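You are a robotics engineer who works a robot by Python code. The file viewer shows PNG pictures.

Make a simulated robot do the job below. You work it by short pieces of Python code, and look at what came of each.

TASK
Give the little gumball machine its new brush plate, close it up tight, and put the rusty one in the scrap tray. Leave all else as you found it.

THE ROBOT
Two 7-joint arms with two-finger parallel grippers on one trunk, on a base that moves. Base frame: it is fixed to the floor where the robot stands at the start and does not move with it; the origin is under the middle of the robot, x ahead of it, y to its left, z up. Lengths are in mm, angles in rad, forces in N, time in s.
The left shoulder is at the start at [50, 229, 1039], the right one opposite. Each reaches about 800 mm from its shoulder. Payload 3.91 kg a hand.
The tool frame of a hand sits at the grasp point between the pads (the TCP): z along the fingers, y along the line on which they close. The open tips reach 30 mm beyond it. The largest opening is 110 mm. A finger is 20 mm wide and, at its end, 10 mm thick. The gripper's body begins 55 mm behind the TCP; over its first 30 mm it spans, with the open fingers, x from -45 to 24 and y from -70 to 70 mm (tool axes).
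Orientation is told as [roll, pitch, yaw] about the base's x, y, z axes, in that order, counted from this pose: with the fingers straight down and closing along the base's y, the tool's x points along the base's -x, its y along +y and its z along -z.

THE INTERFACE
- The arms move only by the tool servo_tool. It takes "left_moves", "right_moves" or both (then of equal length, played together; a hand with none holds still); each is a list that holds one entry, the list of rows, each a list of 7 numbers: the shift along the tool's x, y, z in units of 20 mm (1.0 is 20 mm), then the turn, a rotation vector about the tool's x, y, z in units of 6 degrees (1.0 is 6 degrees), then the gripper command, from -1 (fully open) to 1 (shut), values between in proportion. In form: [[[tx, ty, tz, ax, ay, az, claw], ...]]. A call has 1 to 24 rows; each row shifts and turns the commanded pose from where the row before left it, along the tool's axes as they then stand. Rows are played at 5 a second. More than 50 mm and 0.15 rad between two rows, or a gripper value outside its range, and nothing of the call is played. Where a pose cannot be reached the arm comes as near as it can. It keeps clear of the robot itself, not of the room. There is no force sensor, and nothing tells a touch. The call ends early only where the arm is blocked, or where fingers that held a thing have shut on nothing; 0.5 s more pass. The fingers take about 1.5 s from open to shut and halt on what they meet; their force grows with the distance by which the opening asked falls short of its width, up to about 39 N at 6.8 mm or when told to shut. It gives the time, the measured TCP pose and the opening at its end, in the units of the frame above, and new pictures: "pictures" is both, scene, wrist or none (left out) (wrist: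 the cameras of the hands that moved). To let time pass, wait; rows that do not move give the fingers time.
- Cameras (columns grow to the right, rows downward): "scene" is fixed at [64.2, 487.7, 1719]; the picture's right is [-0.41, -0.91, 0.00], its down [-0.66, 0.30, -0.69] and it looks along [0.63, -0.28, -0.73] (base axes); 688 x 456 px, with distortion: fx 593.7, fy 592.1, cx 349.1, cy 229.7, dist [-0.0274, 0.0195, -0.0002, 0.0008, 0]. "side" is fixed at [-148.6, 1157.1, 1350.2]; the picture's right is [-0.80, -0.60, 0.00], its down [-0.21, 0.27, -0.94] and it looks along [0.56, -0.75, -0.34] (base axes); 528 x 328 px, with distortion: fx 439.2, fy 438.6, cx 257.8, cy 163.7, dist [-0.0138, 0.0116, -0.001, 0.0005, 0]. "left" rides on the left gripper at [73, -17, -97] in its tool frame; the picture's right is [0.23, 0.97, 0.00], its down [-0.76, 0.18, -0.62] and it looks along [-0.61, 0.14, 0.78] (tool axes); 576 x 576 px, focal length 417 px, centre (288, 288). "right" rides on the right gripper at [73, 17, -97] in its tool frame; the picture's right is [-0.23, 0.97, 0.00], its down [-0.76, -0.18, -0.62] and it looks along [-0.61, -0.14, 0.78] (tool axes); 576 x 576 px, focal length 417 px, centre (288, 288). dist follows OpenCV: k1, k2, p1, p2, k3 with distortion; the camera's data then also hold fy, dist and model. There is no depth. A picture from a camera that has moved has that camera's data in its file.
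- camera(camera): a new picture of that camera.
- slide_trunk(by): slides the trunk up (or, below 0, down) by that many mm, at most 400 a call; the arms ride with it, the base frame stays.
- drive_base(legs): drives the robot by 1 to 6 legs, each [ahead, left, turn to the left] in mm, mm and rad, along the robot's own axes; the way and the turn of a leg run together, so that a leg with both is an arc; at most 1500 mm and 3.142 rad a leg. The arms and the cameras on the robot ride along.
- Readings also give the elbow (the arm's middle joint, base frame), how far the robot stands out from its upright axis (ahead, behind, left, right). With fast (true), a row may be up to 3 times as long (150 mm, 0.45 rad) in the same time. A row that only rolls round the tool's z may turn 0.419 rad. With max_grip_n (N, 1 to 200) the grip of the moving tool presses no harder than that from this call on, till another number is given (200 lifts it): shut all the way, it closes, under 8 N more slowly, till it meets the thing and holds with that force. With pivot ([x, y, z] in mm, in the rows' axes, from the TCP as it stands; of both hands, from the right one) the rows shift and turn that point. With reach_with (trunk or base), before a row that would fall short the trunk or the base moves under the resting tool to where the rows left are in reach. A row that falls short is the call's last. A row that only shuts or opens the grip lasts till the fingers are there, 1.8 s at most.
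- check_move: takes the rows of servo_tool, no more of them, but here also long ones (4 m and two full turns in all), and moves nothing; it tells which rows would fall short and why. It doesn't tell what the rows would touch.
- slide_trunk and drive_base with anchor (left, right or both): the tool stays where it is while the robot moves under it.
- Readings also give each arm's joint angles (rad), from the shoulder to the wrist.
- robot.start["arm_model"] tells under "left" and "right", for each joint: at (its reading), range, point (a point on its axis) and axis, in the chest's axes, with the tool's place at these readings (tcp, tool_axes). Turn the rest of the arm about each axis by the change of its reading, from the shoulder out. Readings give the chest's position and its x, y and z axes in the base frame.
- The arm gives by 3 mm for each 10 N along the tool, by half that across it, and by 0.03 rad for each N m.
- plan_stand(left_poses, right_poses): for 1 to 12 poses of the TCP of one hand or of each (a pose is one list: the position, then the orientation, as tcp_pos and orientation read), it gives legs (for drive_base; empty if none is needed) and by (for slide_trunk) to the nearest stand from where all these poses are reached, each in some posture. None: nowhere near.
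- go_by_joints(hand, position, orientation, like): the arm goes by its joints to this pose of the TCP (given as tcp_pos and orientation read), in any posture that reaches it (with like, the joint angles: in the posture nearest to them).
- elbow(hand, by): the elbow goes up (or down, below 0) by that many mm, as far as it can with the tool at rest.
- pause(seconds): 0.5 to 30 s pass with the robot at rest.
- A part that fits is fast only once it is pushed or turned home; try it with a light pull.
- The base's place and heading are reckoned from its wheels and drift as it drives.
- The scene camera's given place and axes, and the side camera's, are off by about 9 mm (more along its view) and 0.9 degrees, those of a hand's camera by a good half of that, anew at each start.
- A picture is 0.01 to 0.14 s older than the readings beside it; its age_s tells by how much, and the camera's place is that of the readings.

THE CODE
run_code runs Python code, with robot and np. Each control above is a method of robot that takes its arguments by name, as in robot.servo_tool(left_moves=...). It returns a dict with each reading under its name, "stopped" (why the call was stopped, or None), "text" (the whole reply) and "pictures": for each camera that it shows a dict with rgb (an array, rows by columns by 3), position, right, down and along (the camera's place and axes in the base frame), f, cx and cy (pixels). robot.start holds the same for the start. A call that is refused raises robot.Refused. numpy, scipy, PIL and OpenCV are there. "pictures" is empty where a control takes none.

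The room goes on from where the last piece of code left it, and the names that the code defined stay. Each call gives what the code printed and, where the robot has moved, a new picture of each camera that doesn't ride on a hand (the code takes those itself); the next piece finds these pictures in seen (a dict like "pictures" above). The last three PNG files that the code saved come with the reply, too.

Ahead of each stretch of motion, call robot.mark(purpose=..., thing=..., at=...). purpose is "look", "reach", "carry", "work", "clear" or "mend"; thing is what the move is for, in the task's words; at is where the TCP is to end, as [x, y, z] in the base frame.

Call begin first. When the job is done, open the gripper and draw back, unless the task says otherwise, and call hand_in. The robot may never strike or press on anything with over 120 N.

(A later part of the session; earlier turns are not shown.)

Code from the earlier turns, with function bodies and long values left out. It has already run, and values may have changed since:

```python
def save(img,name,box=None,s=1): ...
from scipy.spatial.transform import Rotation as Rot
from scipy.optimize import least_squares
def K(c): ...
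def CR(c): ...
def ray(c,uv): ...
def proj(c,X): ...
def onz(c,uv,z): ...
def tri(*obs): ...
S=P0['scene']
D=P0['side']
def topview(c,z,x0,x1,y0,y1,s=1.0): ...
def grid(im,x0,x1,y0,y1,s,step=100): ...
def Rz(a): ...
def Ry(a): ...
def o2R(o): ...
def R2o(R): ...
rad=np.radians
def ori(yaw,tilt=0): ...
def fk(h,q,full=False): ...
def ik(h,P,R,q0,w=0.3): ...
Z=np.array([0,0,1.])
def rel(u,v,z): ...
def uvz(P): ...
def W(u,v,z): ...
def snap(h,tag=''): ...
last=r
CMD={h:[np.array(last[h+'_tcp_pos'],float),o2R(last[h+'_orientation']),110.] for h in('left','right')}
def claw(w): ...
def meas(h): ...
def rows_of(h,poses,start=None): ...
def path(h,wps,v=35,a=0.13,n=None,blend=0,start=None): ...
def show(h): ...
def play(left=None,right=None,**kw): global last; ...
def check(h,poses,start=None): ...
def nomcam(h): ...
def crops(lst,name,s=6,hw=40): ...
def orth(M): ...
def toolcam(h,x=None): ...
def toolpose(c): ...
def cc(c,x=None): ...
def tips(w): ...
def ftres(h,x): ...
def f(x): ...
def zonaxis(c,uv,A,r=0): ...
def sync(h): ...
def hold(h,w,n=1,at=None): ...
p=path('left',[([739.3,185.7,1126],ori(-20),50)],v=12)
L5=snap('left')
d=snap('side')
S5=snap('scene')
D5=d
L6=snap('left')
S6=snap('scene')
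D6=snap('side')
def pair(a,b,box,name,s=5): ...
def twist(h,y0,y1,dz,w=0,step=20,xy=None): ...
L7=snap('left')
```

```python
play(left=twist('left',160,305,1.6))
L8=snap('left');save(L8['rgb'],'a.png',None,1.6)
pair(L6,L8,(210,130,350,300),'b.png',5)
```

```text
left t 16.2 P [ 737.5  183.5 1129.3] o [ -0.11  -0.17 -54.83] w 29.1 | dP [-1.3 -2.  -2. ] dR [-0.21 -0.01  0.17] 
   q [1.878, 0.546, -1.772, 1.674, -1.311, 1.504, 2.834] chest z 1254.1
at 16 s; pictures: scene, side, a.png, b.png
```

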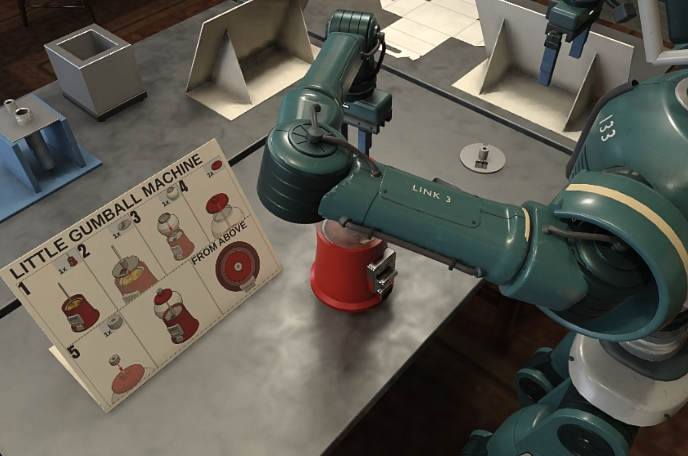

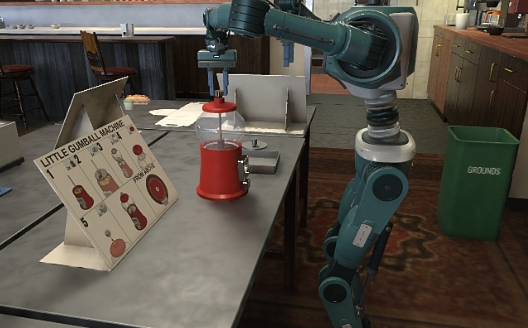

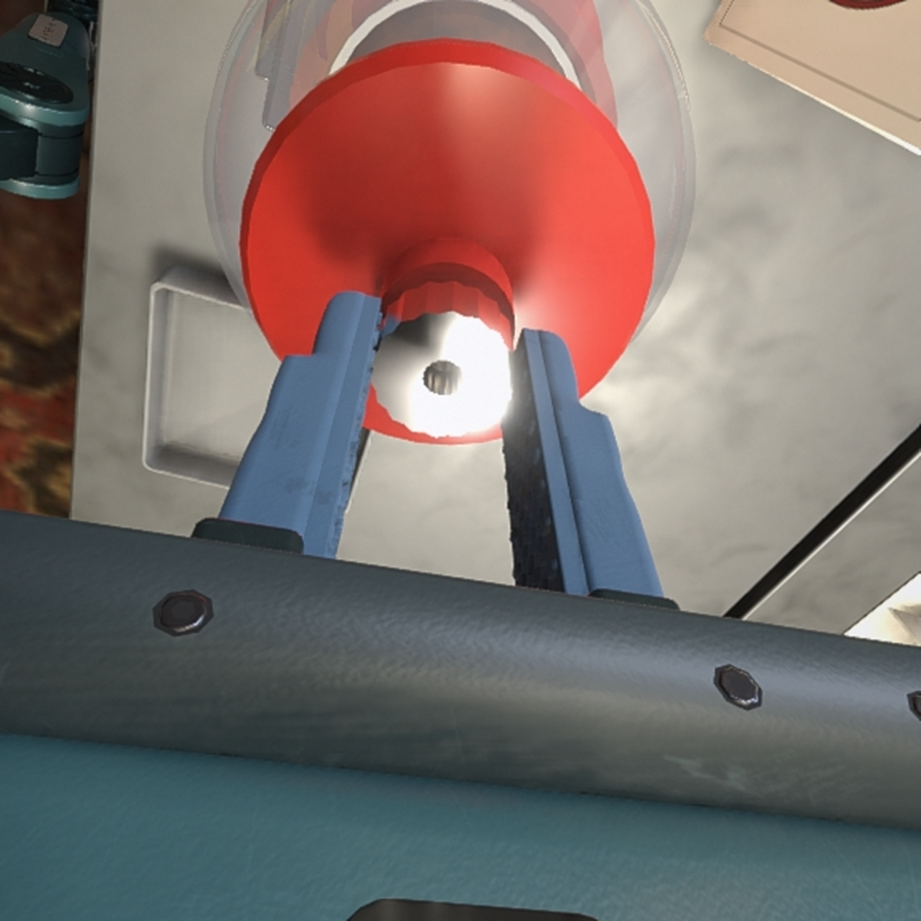

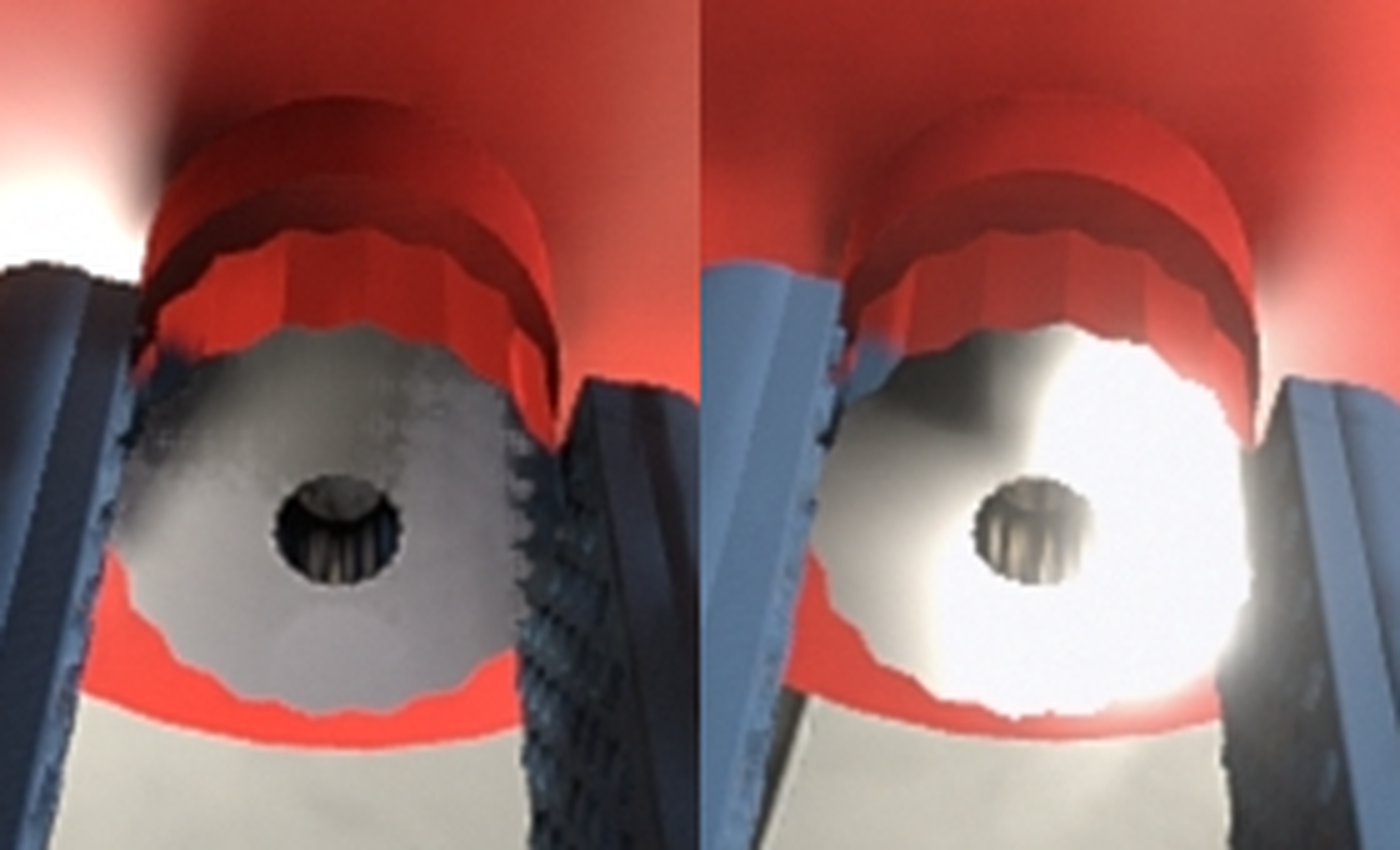

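```python
from scipy.ndimage import map_coordinates,gaussian_filter
def circ(C,r,ang,R=np.eye(3)):
    a=rad(np.asarray(ang,float));return np.array(C)+r*np.stack([np.cos(a),np.sin(a),0*a],1)@R.T
def samp(img,uv): return map_coordinates(img,[uv[...,1]-0.5,uv[...,0]-0.5],order=1,mode='nearest')
def redness(c):
    a=c['rgb'].astype(float);return (a[...,0]-a[...,1])/(a[...,0]+a[...,1]+20)
def edges(img,cam,C,r,ang,R=np.eye(3),span=10,sign=-1):
    a=proj(cam,circ(C,r,ang,R));b=proj(cam,circ(C,r,np.asarray(ang)+0.5,R));o=proj(cam,circ(C,r+1,ang,R))
    t=b-a;n=np.stack([t[:,1],-t[:,0]],1);n/=np.linalg.norm(n,axis=1)[:,None];n*=np.sign(((o-a)*n).sum(1))[:,None]
    ts=np.arange(-span,span,0.1);v=samp(gaussian_filter(img,0.6),a[:,None]+ts[None,:,None]*n[:,None])
    g=gaussian_filter(v,(0,6),order=(0,1));g=np.abs(g) if sign==0 else g*sign
    k=g.argmax(1);return a+ts[k][:,None]*n,g.max(1)
def rays(c,uv):
    uv=np.atleast_2d(np.array(uv,float));v=np.c_[(uv[:,0]-c['cx'])/c['f'],(uv[:,1]-c['cy'])/c['f'],np.ones(len(uv))]@CR(c);return v/np.linalg.norm(v,axis=1)[:,None]
def onplane(c,uv,C,n=Z):
    v=rays(c,uv);o=c['position'];return o+v*(((np.array(C)-o)@n)/(v@n))[:,None]
def lidfit(c,z0=66,r=52.):
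    T=toolcam('left');ang=np.r_[np.arange(-95,100,4),np.arange(170,194,2)]
    C=np.array([0,0,z0])
    for sp in(12,4):
        e,g=edges(redness(c),T,C,r,ang,span=sp)
        s=least_squares(lambda x:np.linalg.norm(onplane(T,e,x)-x,axis=1)-r,C,loss='soft_l1',f_scale=0.5);C=s.x
    return C,np.std(s.fun),e
for c in(L5,L6,L7,L8):
    C,sd,e=lidfit(c);print(C,round(sd,2),'near',e[20:28,1].mean().round(2),'far',e[-10:-2,1].mean().round(2))
T=toolcam('left')
print(proj(T,[[52,0,66],[52,0,67],[-52,0,66],[-52,0,67]]))
print('nut in hand',[onz(T,(277.5,236),z) for z in(17,18,19,20)])
```

```text
[ 1.03 -0.25 62.55] 0.3 near 32.53 far 277.11
[ 1.   -0.24 62.72] 0.24 near 33.25 far 276.95
[ 1.4  -0.45 62.72] 0.39 near 31.05 far 276.44
[ 1.38 -0.05 63.74] 0.35 near 30.68 far 275.14
[[311.33  35.02]
 [311.22  34.56]
 [257.49 274.93]
 [257.61 273.7 ]]
nut in hand [array([ 2.07, -0.08, 17.  ]), array([ 1.46,  0.02, 18.  ]), array([ 0.85,  0.12, 19.  ]), array([ 0.23,  0.23, 20.  ])]
at 16 s; pictures: none, as the robot has not moved
```

```python
def stroke(h,y_from,y0,y1,z0,dz,xy=None,wo=42):
    # open, wind from y_from to y0 at height z0, shut, turn to y1
    keep=[x.copy() if hasattr(x,'copy') else x for x in CMD[h]]
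    p=hold(h,wo,1)+twist(h,y_from,y0,z0-CMD[h][0][2],wo,step=23,xy=xy)
    p+=hold(h,0,1,p[-1])
    if not play(**{h:p}): return None,None
    a=snap(h)
    if not play(**{h:twist(h,y0,y1,dz,0,step=21)}): return a,None
    return a,snap(h)
robot.mark(purpose='work',thing='top nut: unscrew',at=[739,185,1132])
L9,L10=stroke('left',305,-18,305,1128.5,3.2)
for c in(L9,L10):
    C,sd,e=lidfit(c,63);print(C,round(sd,2),'near',e[20:28,1].mean().round(2),'far',e[-10:-2,1].mean().round(2))
pair(L9,L10,(210,130,350,300),'b.png',5)
```

```text
left t 20.9 P [ 739.8  185.2 1127.4] o [  0.     0.06 -18.28] w 28.7 | dP [ 1.  -0.3 -1.1] dR [ 0.02  0.05 -0.28] 
   q [1.67, 0.557, -1.499, 1.672, -1.47, 1.686, -2.779] chest z 1251.2
left t 24.7 P [ 739.9  184.2 1128. ] o [ -0.17  -0.29 -55.06] w 28.7 | dP [ 1.1 -1.3 -3.7] dR [-0.33 -0.02 -0.06] 
   q [1.874, 0.548, -1.766, 1.676, -1.312, 1.51, 2.834] chest z 1251.6
[ 0.95  0.02 62.13] 0.28 near 33.38 far 277.82
[ 1.31 -0.   63.34] 0.36 near 31.12 far 275.76
at 25 s; pictures: scene, side, b.png
```

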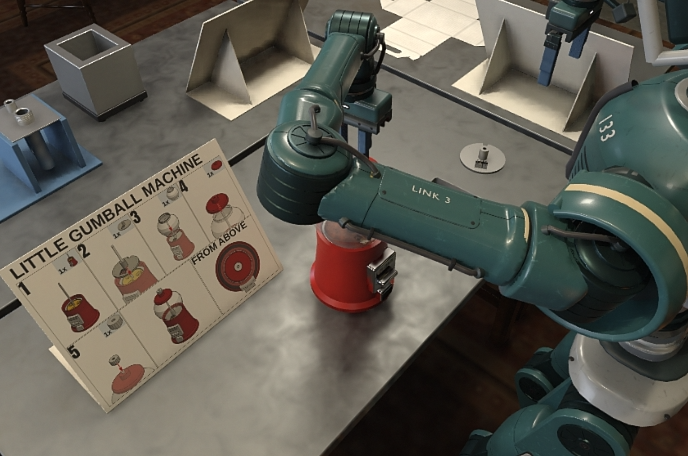

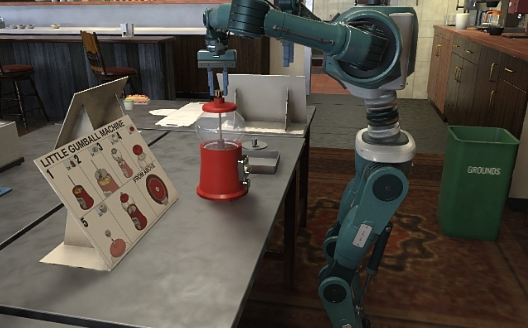

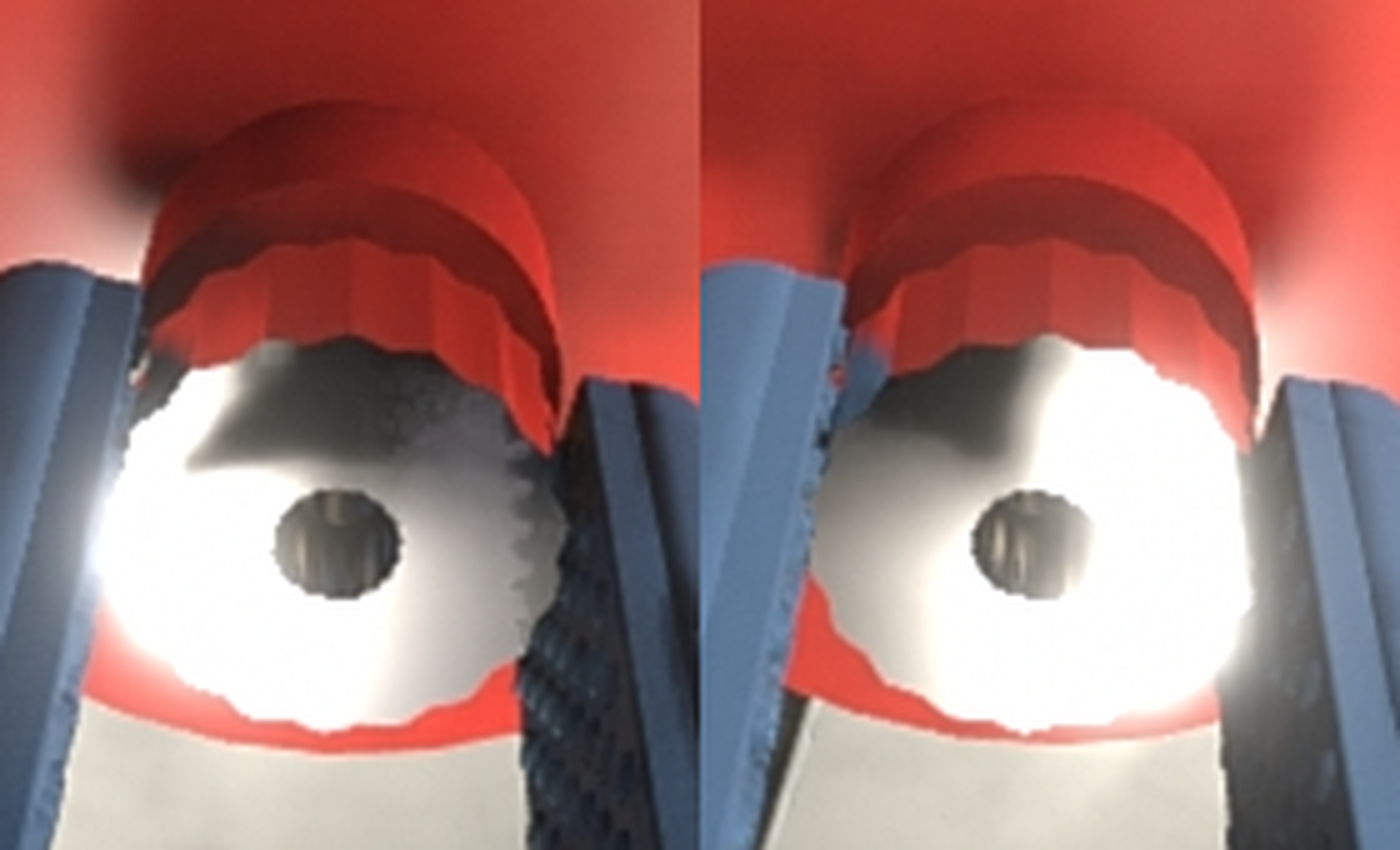

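```python
L11,L12=stroke('left',305,-18,305,1130,3.4)
for c in(L11,L12):
    C,sd,e=lidfit(c,64);print(C,round(sd,2),'near',e[20:28,1].mean().round(2),'far',e[-10:-2,1].mean().round(2))
pair(L11,L12,(210,130,350,300),'b.png',5)
```

```text
left t 29.4 P [ 739.5  184.5 1129.2] o [ -0.29   0.06 -18.51] w 28.3 | dP [ 0.7 -1.  -0.8] dR [-0.25  0.14 -0.51] 
   q [1.667, 0.557, -1.489, 1.669, -1.471, 1.693, -2.782] chest z 1251.5
left t 33.2 P [ 740.3  184.3 1130.1] o [ -0.11  -0.29 -55.06] w 28.3 | dP [ 1.5 -1.2 -3.3] dR [-0.3  -0.07 -0.06] 
   q [1.883, 0.548, -1.772, 1.676, -1.307, 1.506, 2.833] chest z 1252.8
[ 0.75  0.11 63.83] 0.26 near 33.57 far 276.01
[ 1.16 -0.08 65.05] 0.39 near 30.78 far 273.92
at 33 s; pictures: scene, side, b.png
```

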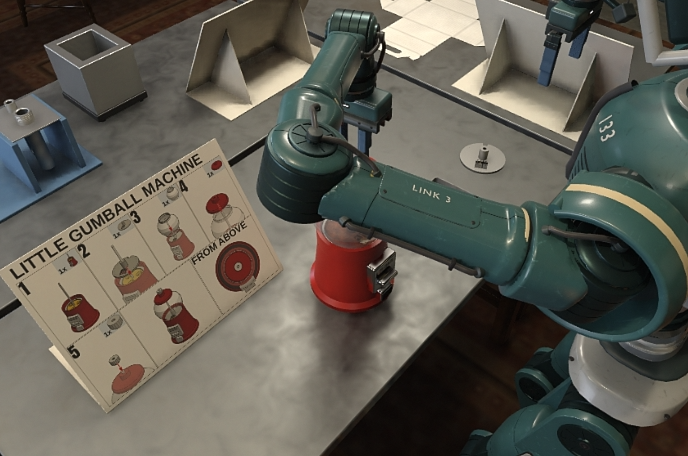

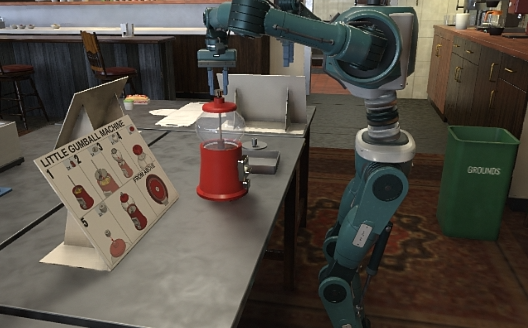

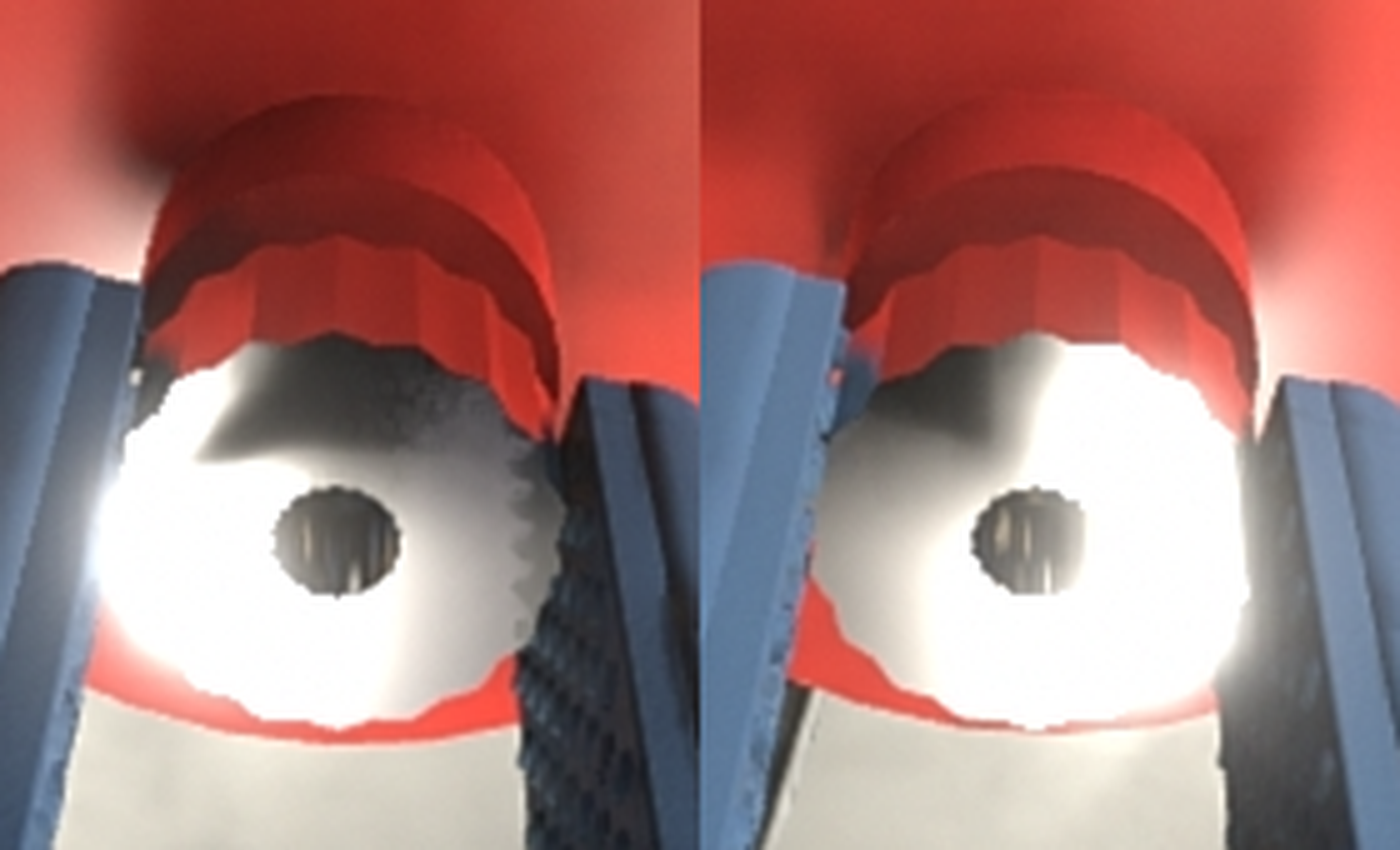

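```python
L13,L14=stroke('left',305,-18,305,1131,3.4)
for c in(L13,L14):
    C,sd,e=lidfit(c,65);print(C,round(sd,2),'near',e[20:28,1].mean().round(2),'far',e[-10:-2,1].mean().round(2))
pair(L13,L14,(210,130,350,300),'b.png',5)
d=snap('side');pair(D5,d,(195,70,245,120),'c.png',12)
```

```text
left t 37.9 P [ 740.   184.7 1128.8] o [ -0.11  -0.17 -18.33] w 28.7 | dP [ 1.2 -0.8 -2.2] dR [-0.16 -0.13 -0.33] 
   q [1.663, 0.557, -1.487, 1.672, -1.478, 1.693, -2.779] chest z 1253.1
left t 41.7 P [ 739.5  184.2 1130.4] o [ -0.17  -0.17 -55.46] w 28.7 | dP [ 0.7 -1.3 -4. ] dR [-0.24  0.04 -0.46] 
   q [1.873, 0.548, -1.758, 1.674, -1.314, 1.517, 2.826] chest z 1252.8
[ 1.31 -0.03 63.92] 0.27 near 31.5 far 274.95
[ 1.57 -0.03 64.95] 0.48 near 29.47 far 273.7
at 42 s; pictures: scene, side, b.png, c.png
```

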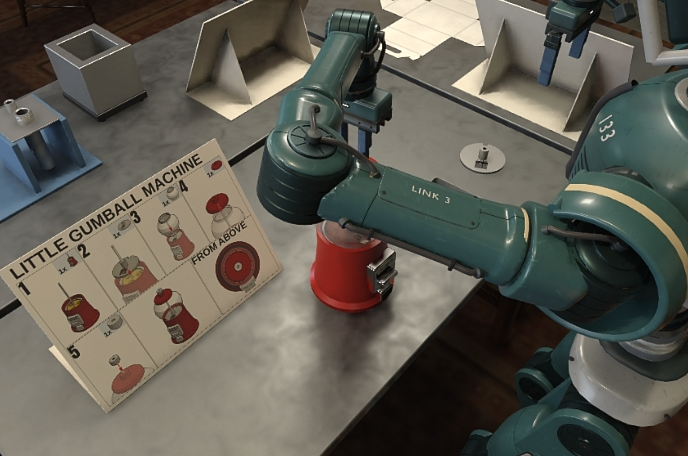

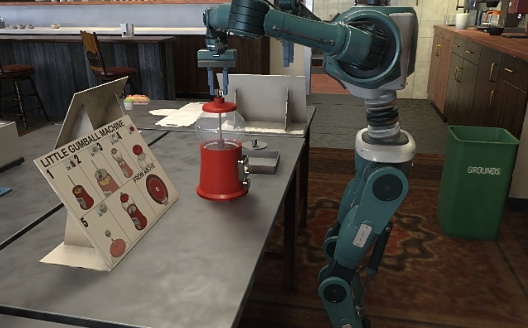

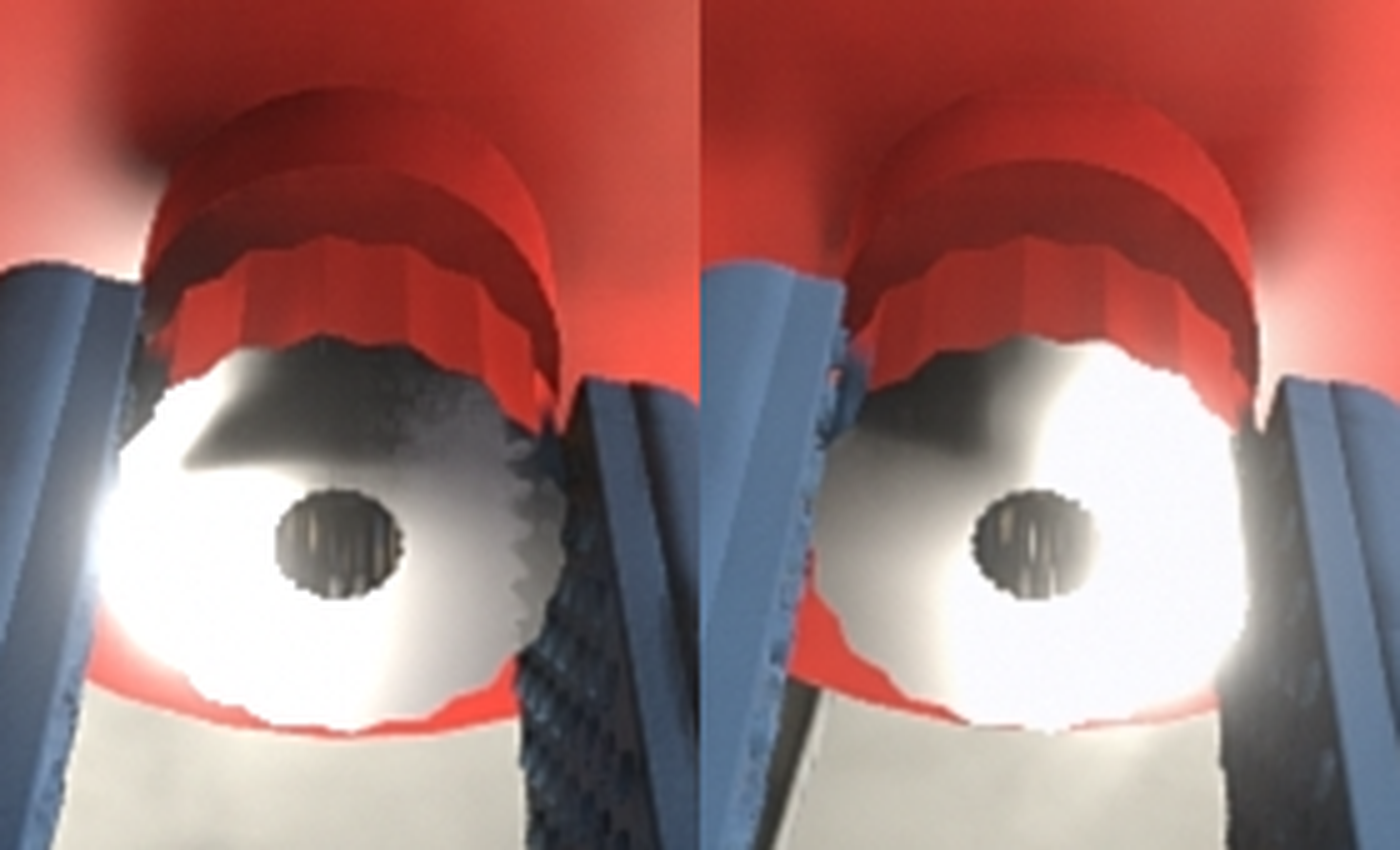

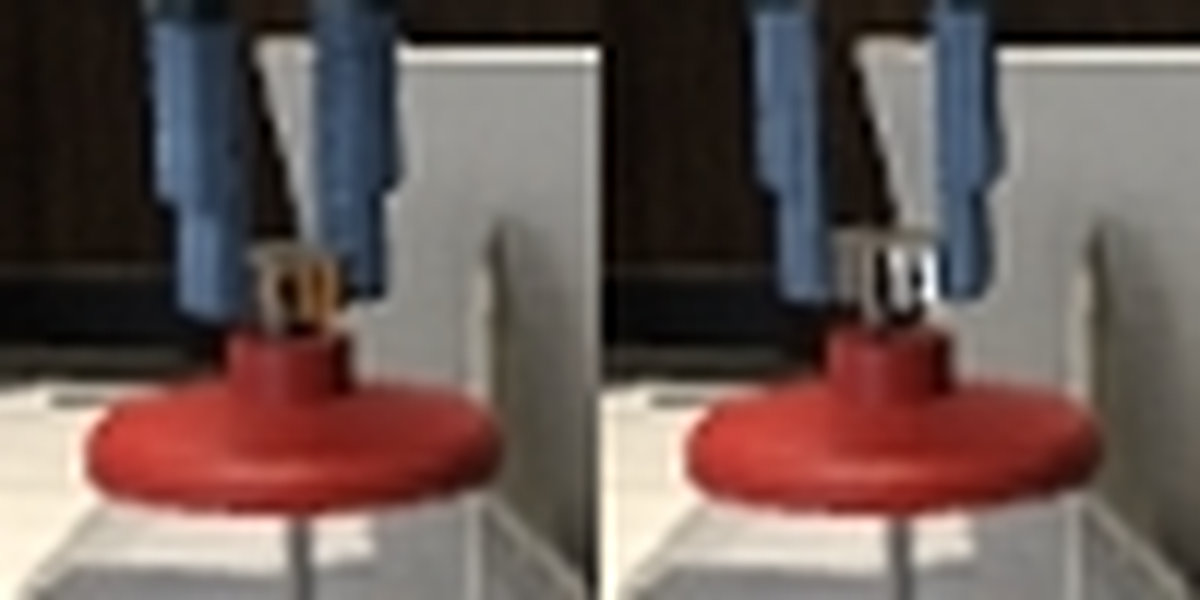

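```python
NSTROKE=4
def more(k):
    global NSTROKE,La,Lb
    for i in range(k):
        La,Lb=stroke('left',305,-18,305,1131+1.2*(NSTROKE-3),3.6);NSTROKE+=1
        if Lb is None: break
        z=[]
        for c in(La,Lb):
            C,sd,e=lidfit2(c,61+1.1*NSTROKE);z.append(C[2]);print(NSTROKE,C,round(sd,2))
        print('rise',z[1]-z[0])
        if not 0.6<z[1]-z[0]<1.7: break
    pair(La,Lb,(210,130,350,300),'b.png',5)
    d=snap('side');pair(D5,d,(195,70,245,120),'c.png',12)
def lidfit2(c,z0=66,r=52.):
    T=toolcam('left');ang=np.r_[np.arange(-125,126,3)]
    C=np.array([1,0,z0])
    for sp in(12,4):
        e,g=edges(redness(c),T,C,r,ang,span=sp)
        s=least_squares(lambda x:np.linalg.norm(onplane(T,e,x)-x,axis=1)-r,C,loss='cauchy',f_scale=0.4);C=s.x
    return C,np.median(abs(s.fun)),e
for c in(L5,L8,L9,L10,L11,L12,L13,L14): print(lidfit2(c,64)[:2])
more(2)
```

```text
(array([ 1.03, -0.23, 63.09]), np.float64(0.10101139314346241))
(array([ 1.35,  0.02, 64.29]), np.float64(0.16096700916730455))
(array([ 0.93,  0.06, 62.66]), np.float64(0.09902507236791536))
(array([ 1.27,  0.06, 63.97]), np.float64(0.1540154584304929))
(array([ 0.76,  0.15, 64.32]), np.float64(0.10405476180227069))
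(array([ 1.14, -0.03, 65.71]), np.float64(0.15494893500650875))
(array([ 1.32, -0.02, 64.48]), np.float64(0.09439924000492539))
(array([ 1.57,  0.04, 65.75]), np.float64(0.1674120509094088))
left t 46.4 P [ 739.2  185.4 1131.1] o [ -0.06  -0.17 -18.39] w 28.7 | dP [ 0.4 -0.1 -1.1] dR [-0.11 -0.15 -0.39] 
   q [1.665, 0.559, -1.484, 1.674, -1.475, 1.695, -2.78] chest z 1254.0
left t 50.2 P [ 739.4  185.  1134.2] o [ -0.29  -0.06 -55.18] w 28.6 | dP [ 0.6 -0.5 -1.6] dR [-0.21  0.2  -0.18] 
   q [1.885, 0.543, -1.763, 1.663, -1.3, 1.524, 2.824] chest z 1251.7
5 [ 0.75  0.05 66.16] 0.1
5 [ 0.87 -0.49 69.64] 0.19
rise 3.478991249547832
at 50 s; pictures: scene, side, b.png, c.png
```

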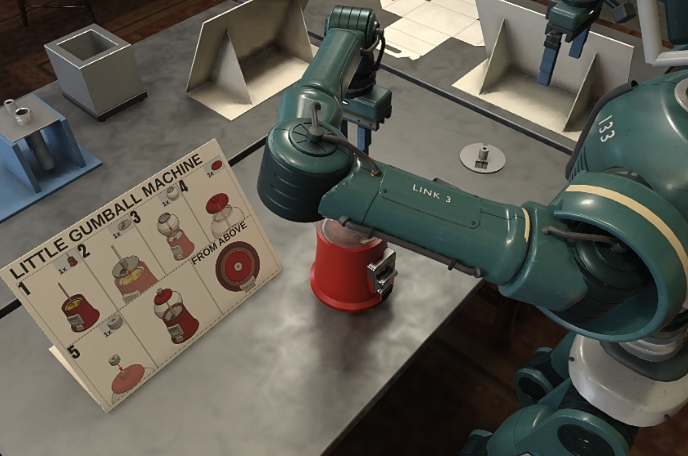

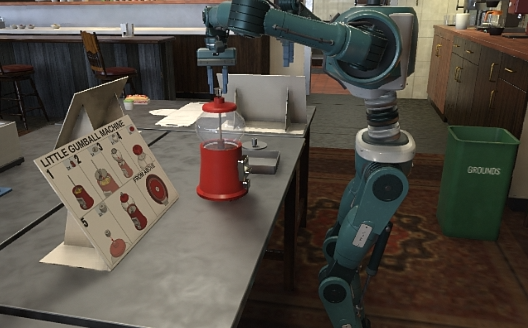

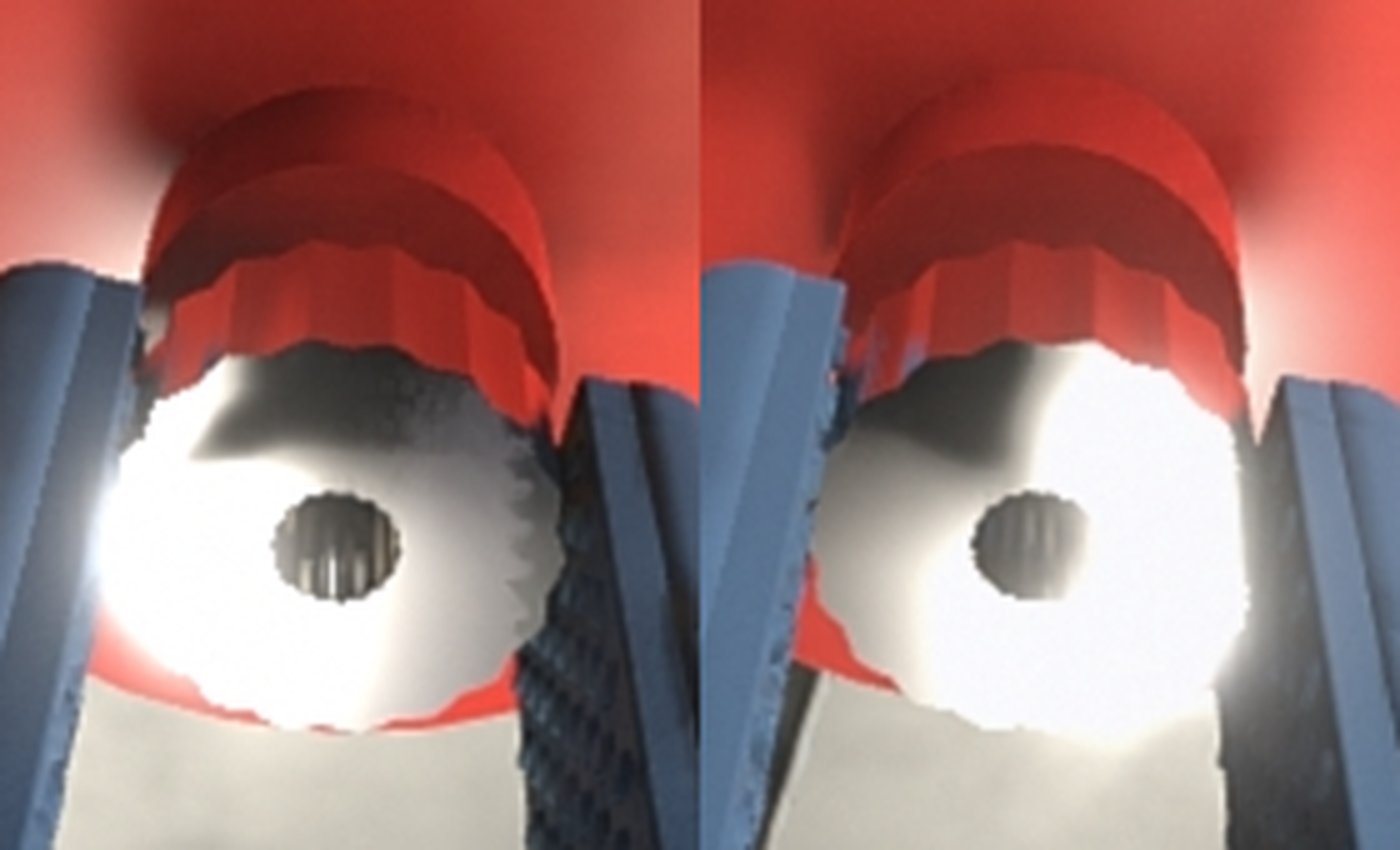

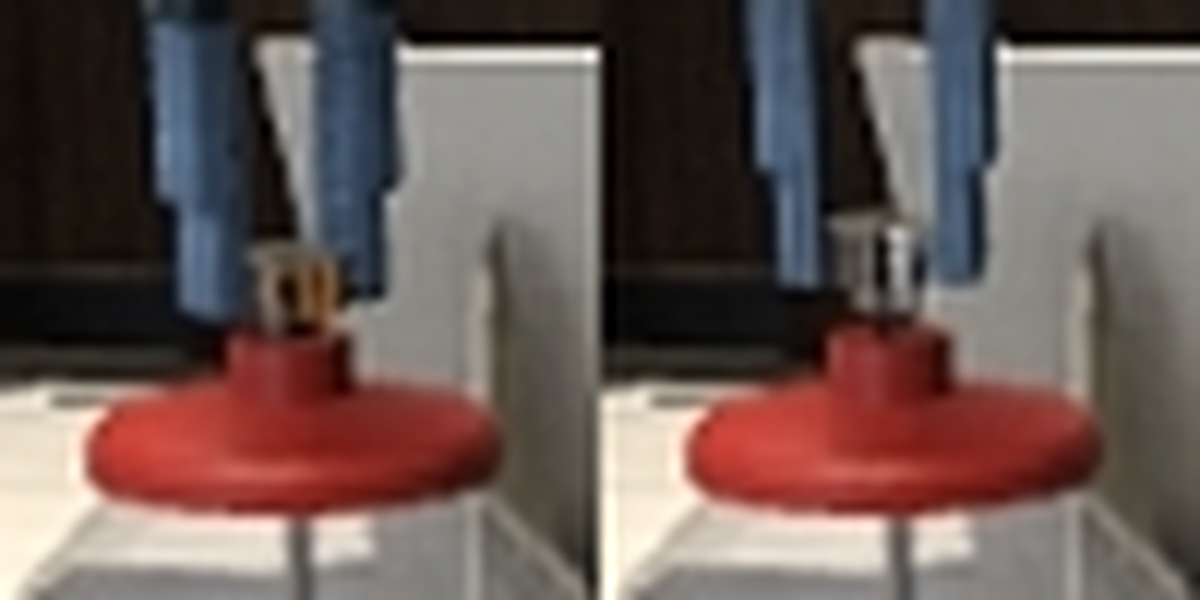

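```python
NUTFREE=(Lb,[x for x in CMD['left']]);NUTENG=La
AX=np.array([738.8,185.5,0])   # commanded xy of the left hand on the rod's axis
print(uvz(AX))
NUTSPOT=W(650,30,0)
O=ori(305)
robot.mark(purpose='carry',thing='top nut: set aside on the table',at=(NUTSPOT+806*Z).round().tolist())
p1=path('left',[(AX+1160*Z,O,0)],v=12)
p2=path('left',[(AX+1170*Z,O,0),(W(690,-10,1150),O,0),(NUTSPOT+1020*Z,O,0),(NUTSPOT+850*Z,O,0)],v=42,blend=1.2,start=p1[-1])
check('left',p1+p2)
play(left=p1)
L15=snap('left');d=snap('side');pair(D5,d,(175,60,275,210),'c.png',5);save(L15['rgb'],'a.png',None,1.6)
print(lidfit2(L15,94)[:2])
```

```text
[ 747.98 -144.11    0.  ]
every row is in reach
left t 51.2 P [ 738.4  185.6 1158.7] o [ -0.34  -0.17 -55.35] w 28.6 | dP [-0.4  0.1 -1.3] dR [-0.34  0.18 -0.35] 
   q [1.92, 0.539, -1.737, 1.641, -1.267, 1.569, 2.81] chest z 1251.7
(array([ 0.38, -0.74, 93.24]), np.float64(0.20620895178098309))
at 51 s; pictures: scene, side, c.png, a.png
```

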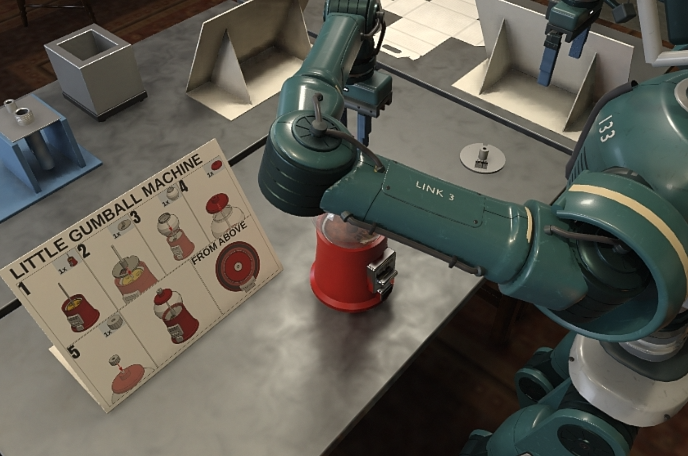

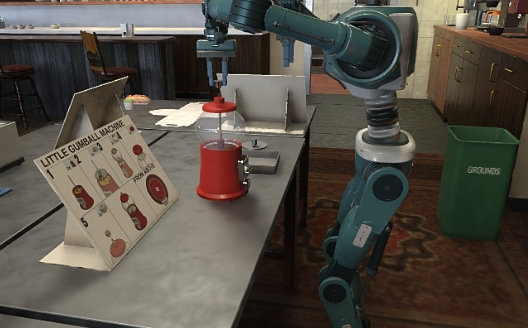

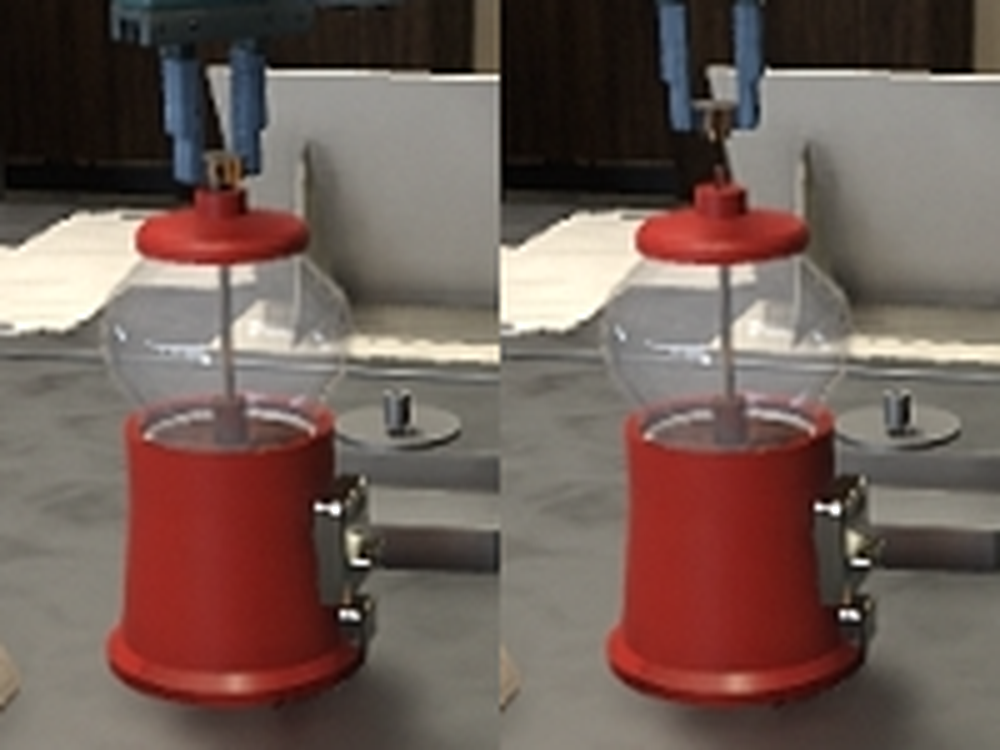

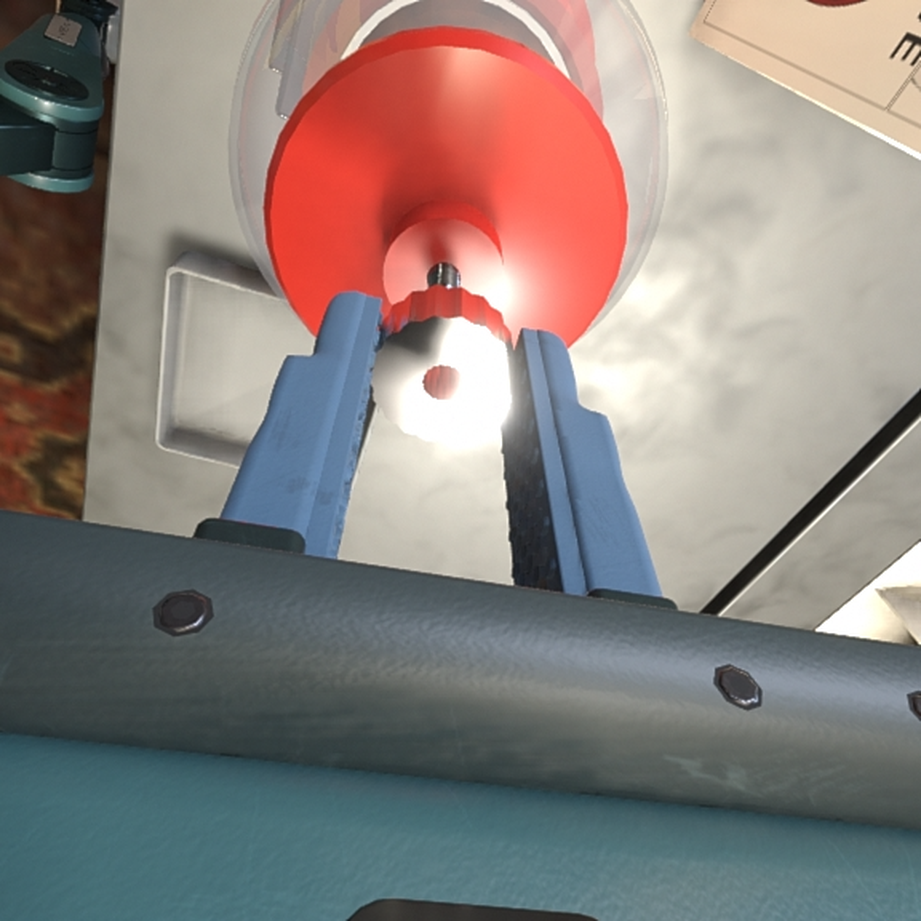

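```python
play(left=p2)
L16=snap('left');save(L16['rgb'],'a.png',None,1.6)
S16=snap('scene');D16=snap('side');save(D16['rgb'],'b.png',(150,130,290,260),7)
P,R=meas('left');print(proj(D,P+tips(28.6)@R.T),proj(S,P+tips(28.6)@R.T))
save(S16['rgb'],'c.png',(240,260,400,420),6)
```

```text
left t 54.4 P [578.  300.3 847.6] o [ -0.34  -0.06 -55.35] w 28.6 | dP [ 1.58 -1.59 -2.4 ] dR [-0.24  0.25 -0.35] 
   q [1.395, 1.019, -2.093, 1.874, -1.901, 0.974, 2.714] chest z 1252.9
[[239.07 206.32]
 [239.63 203.25]
 [228.87 206.19]
 [229.58 203.14]] [[331.09 365.54]
 [337.27 356.89]
 [317.19 358.05]
 [323.46 349.57]]
at 54 s; pictures: scene, side, a.png, b.png, c.png
```

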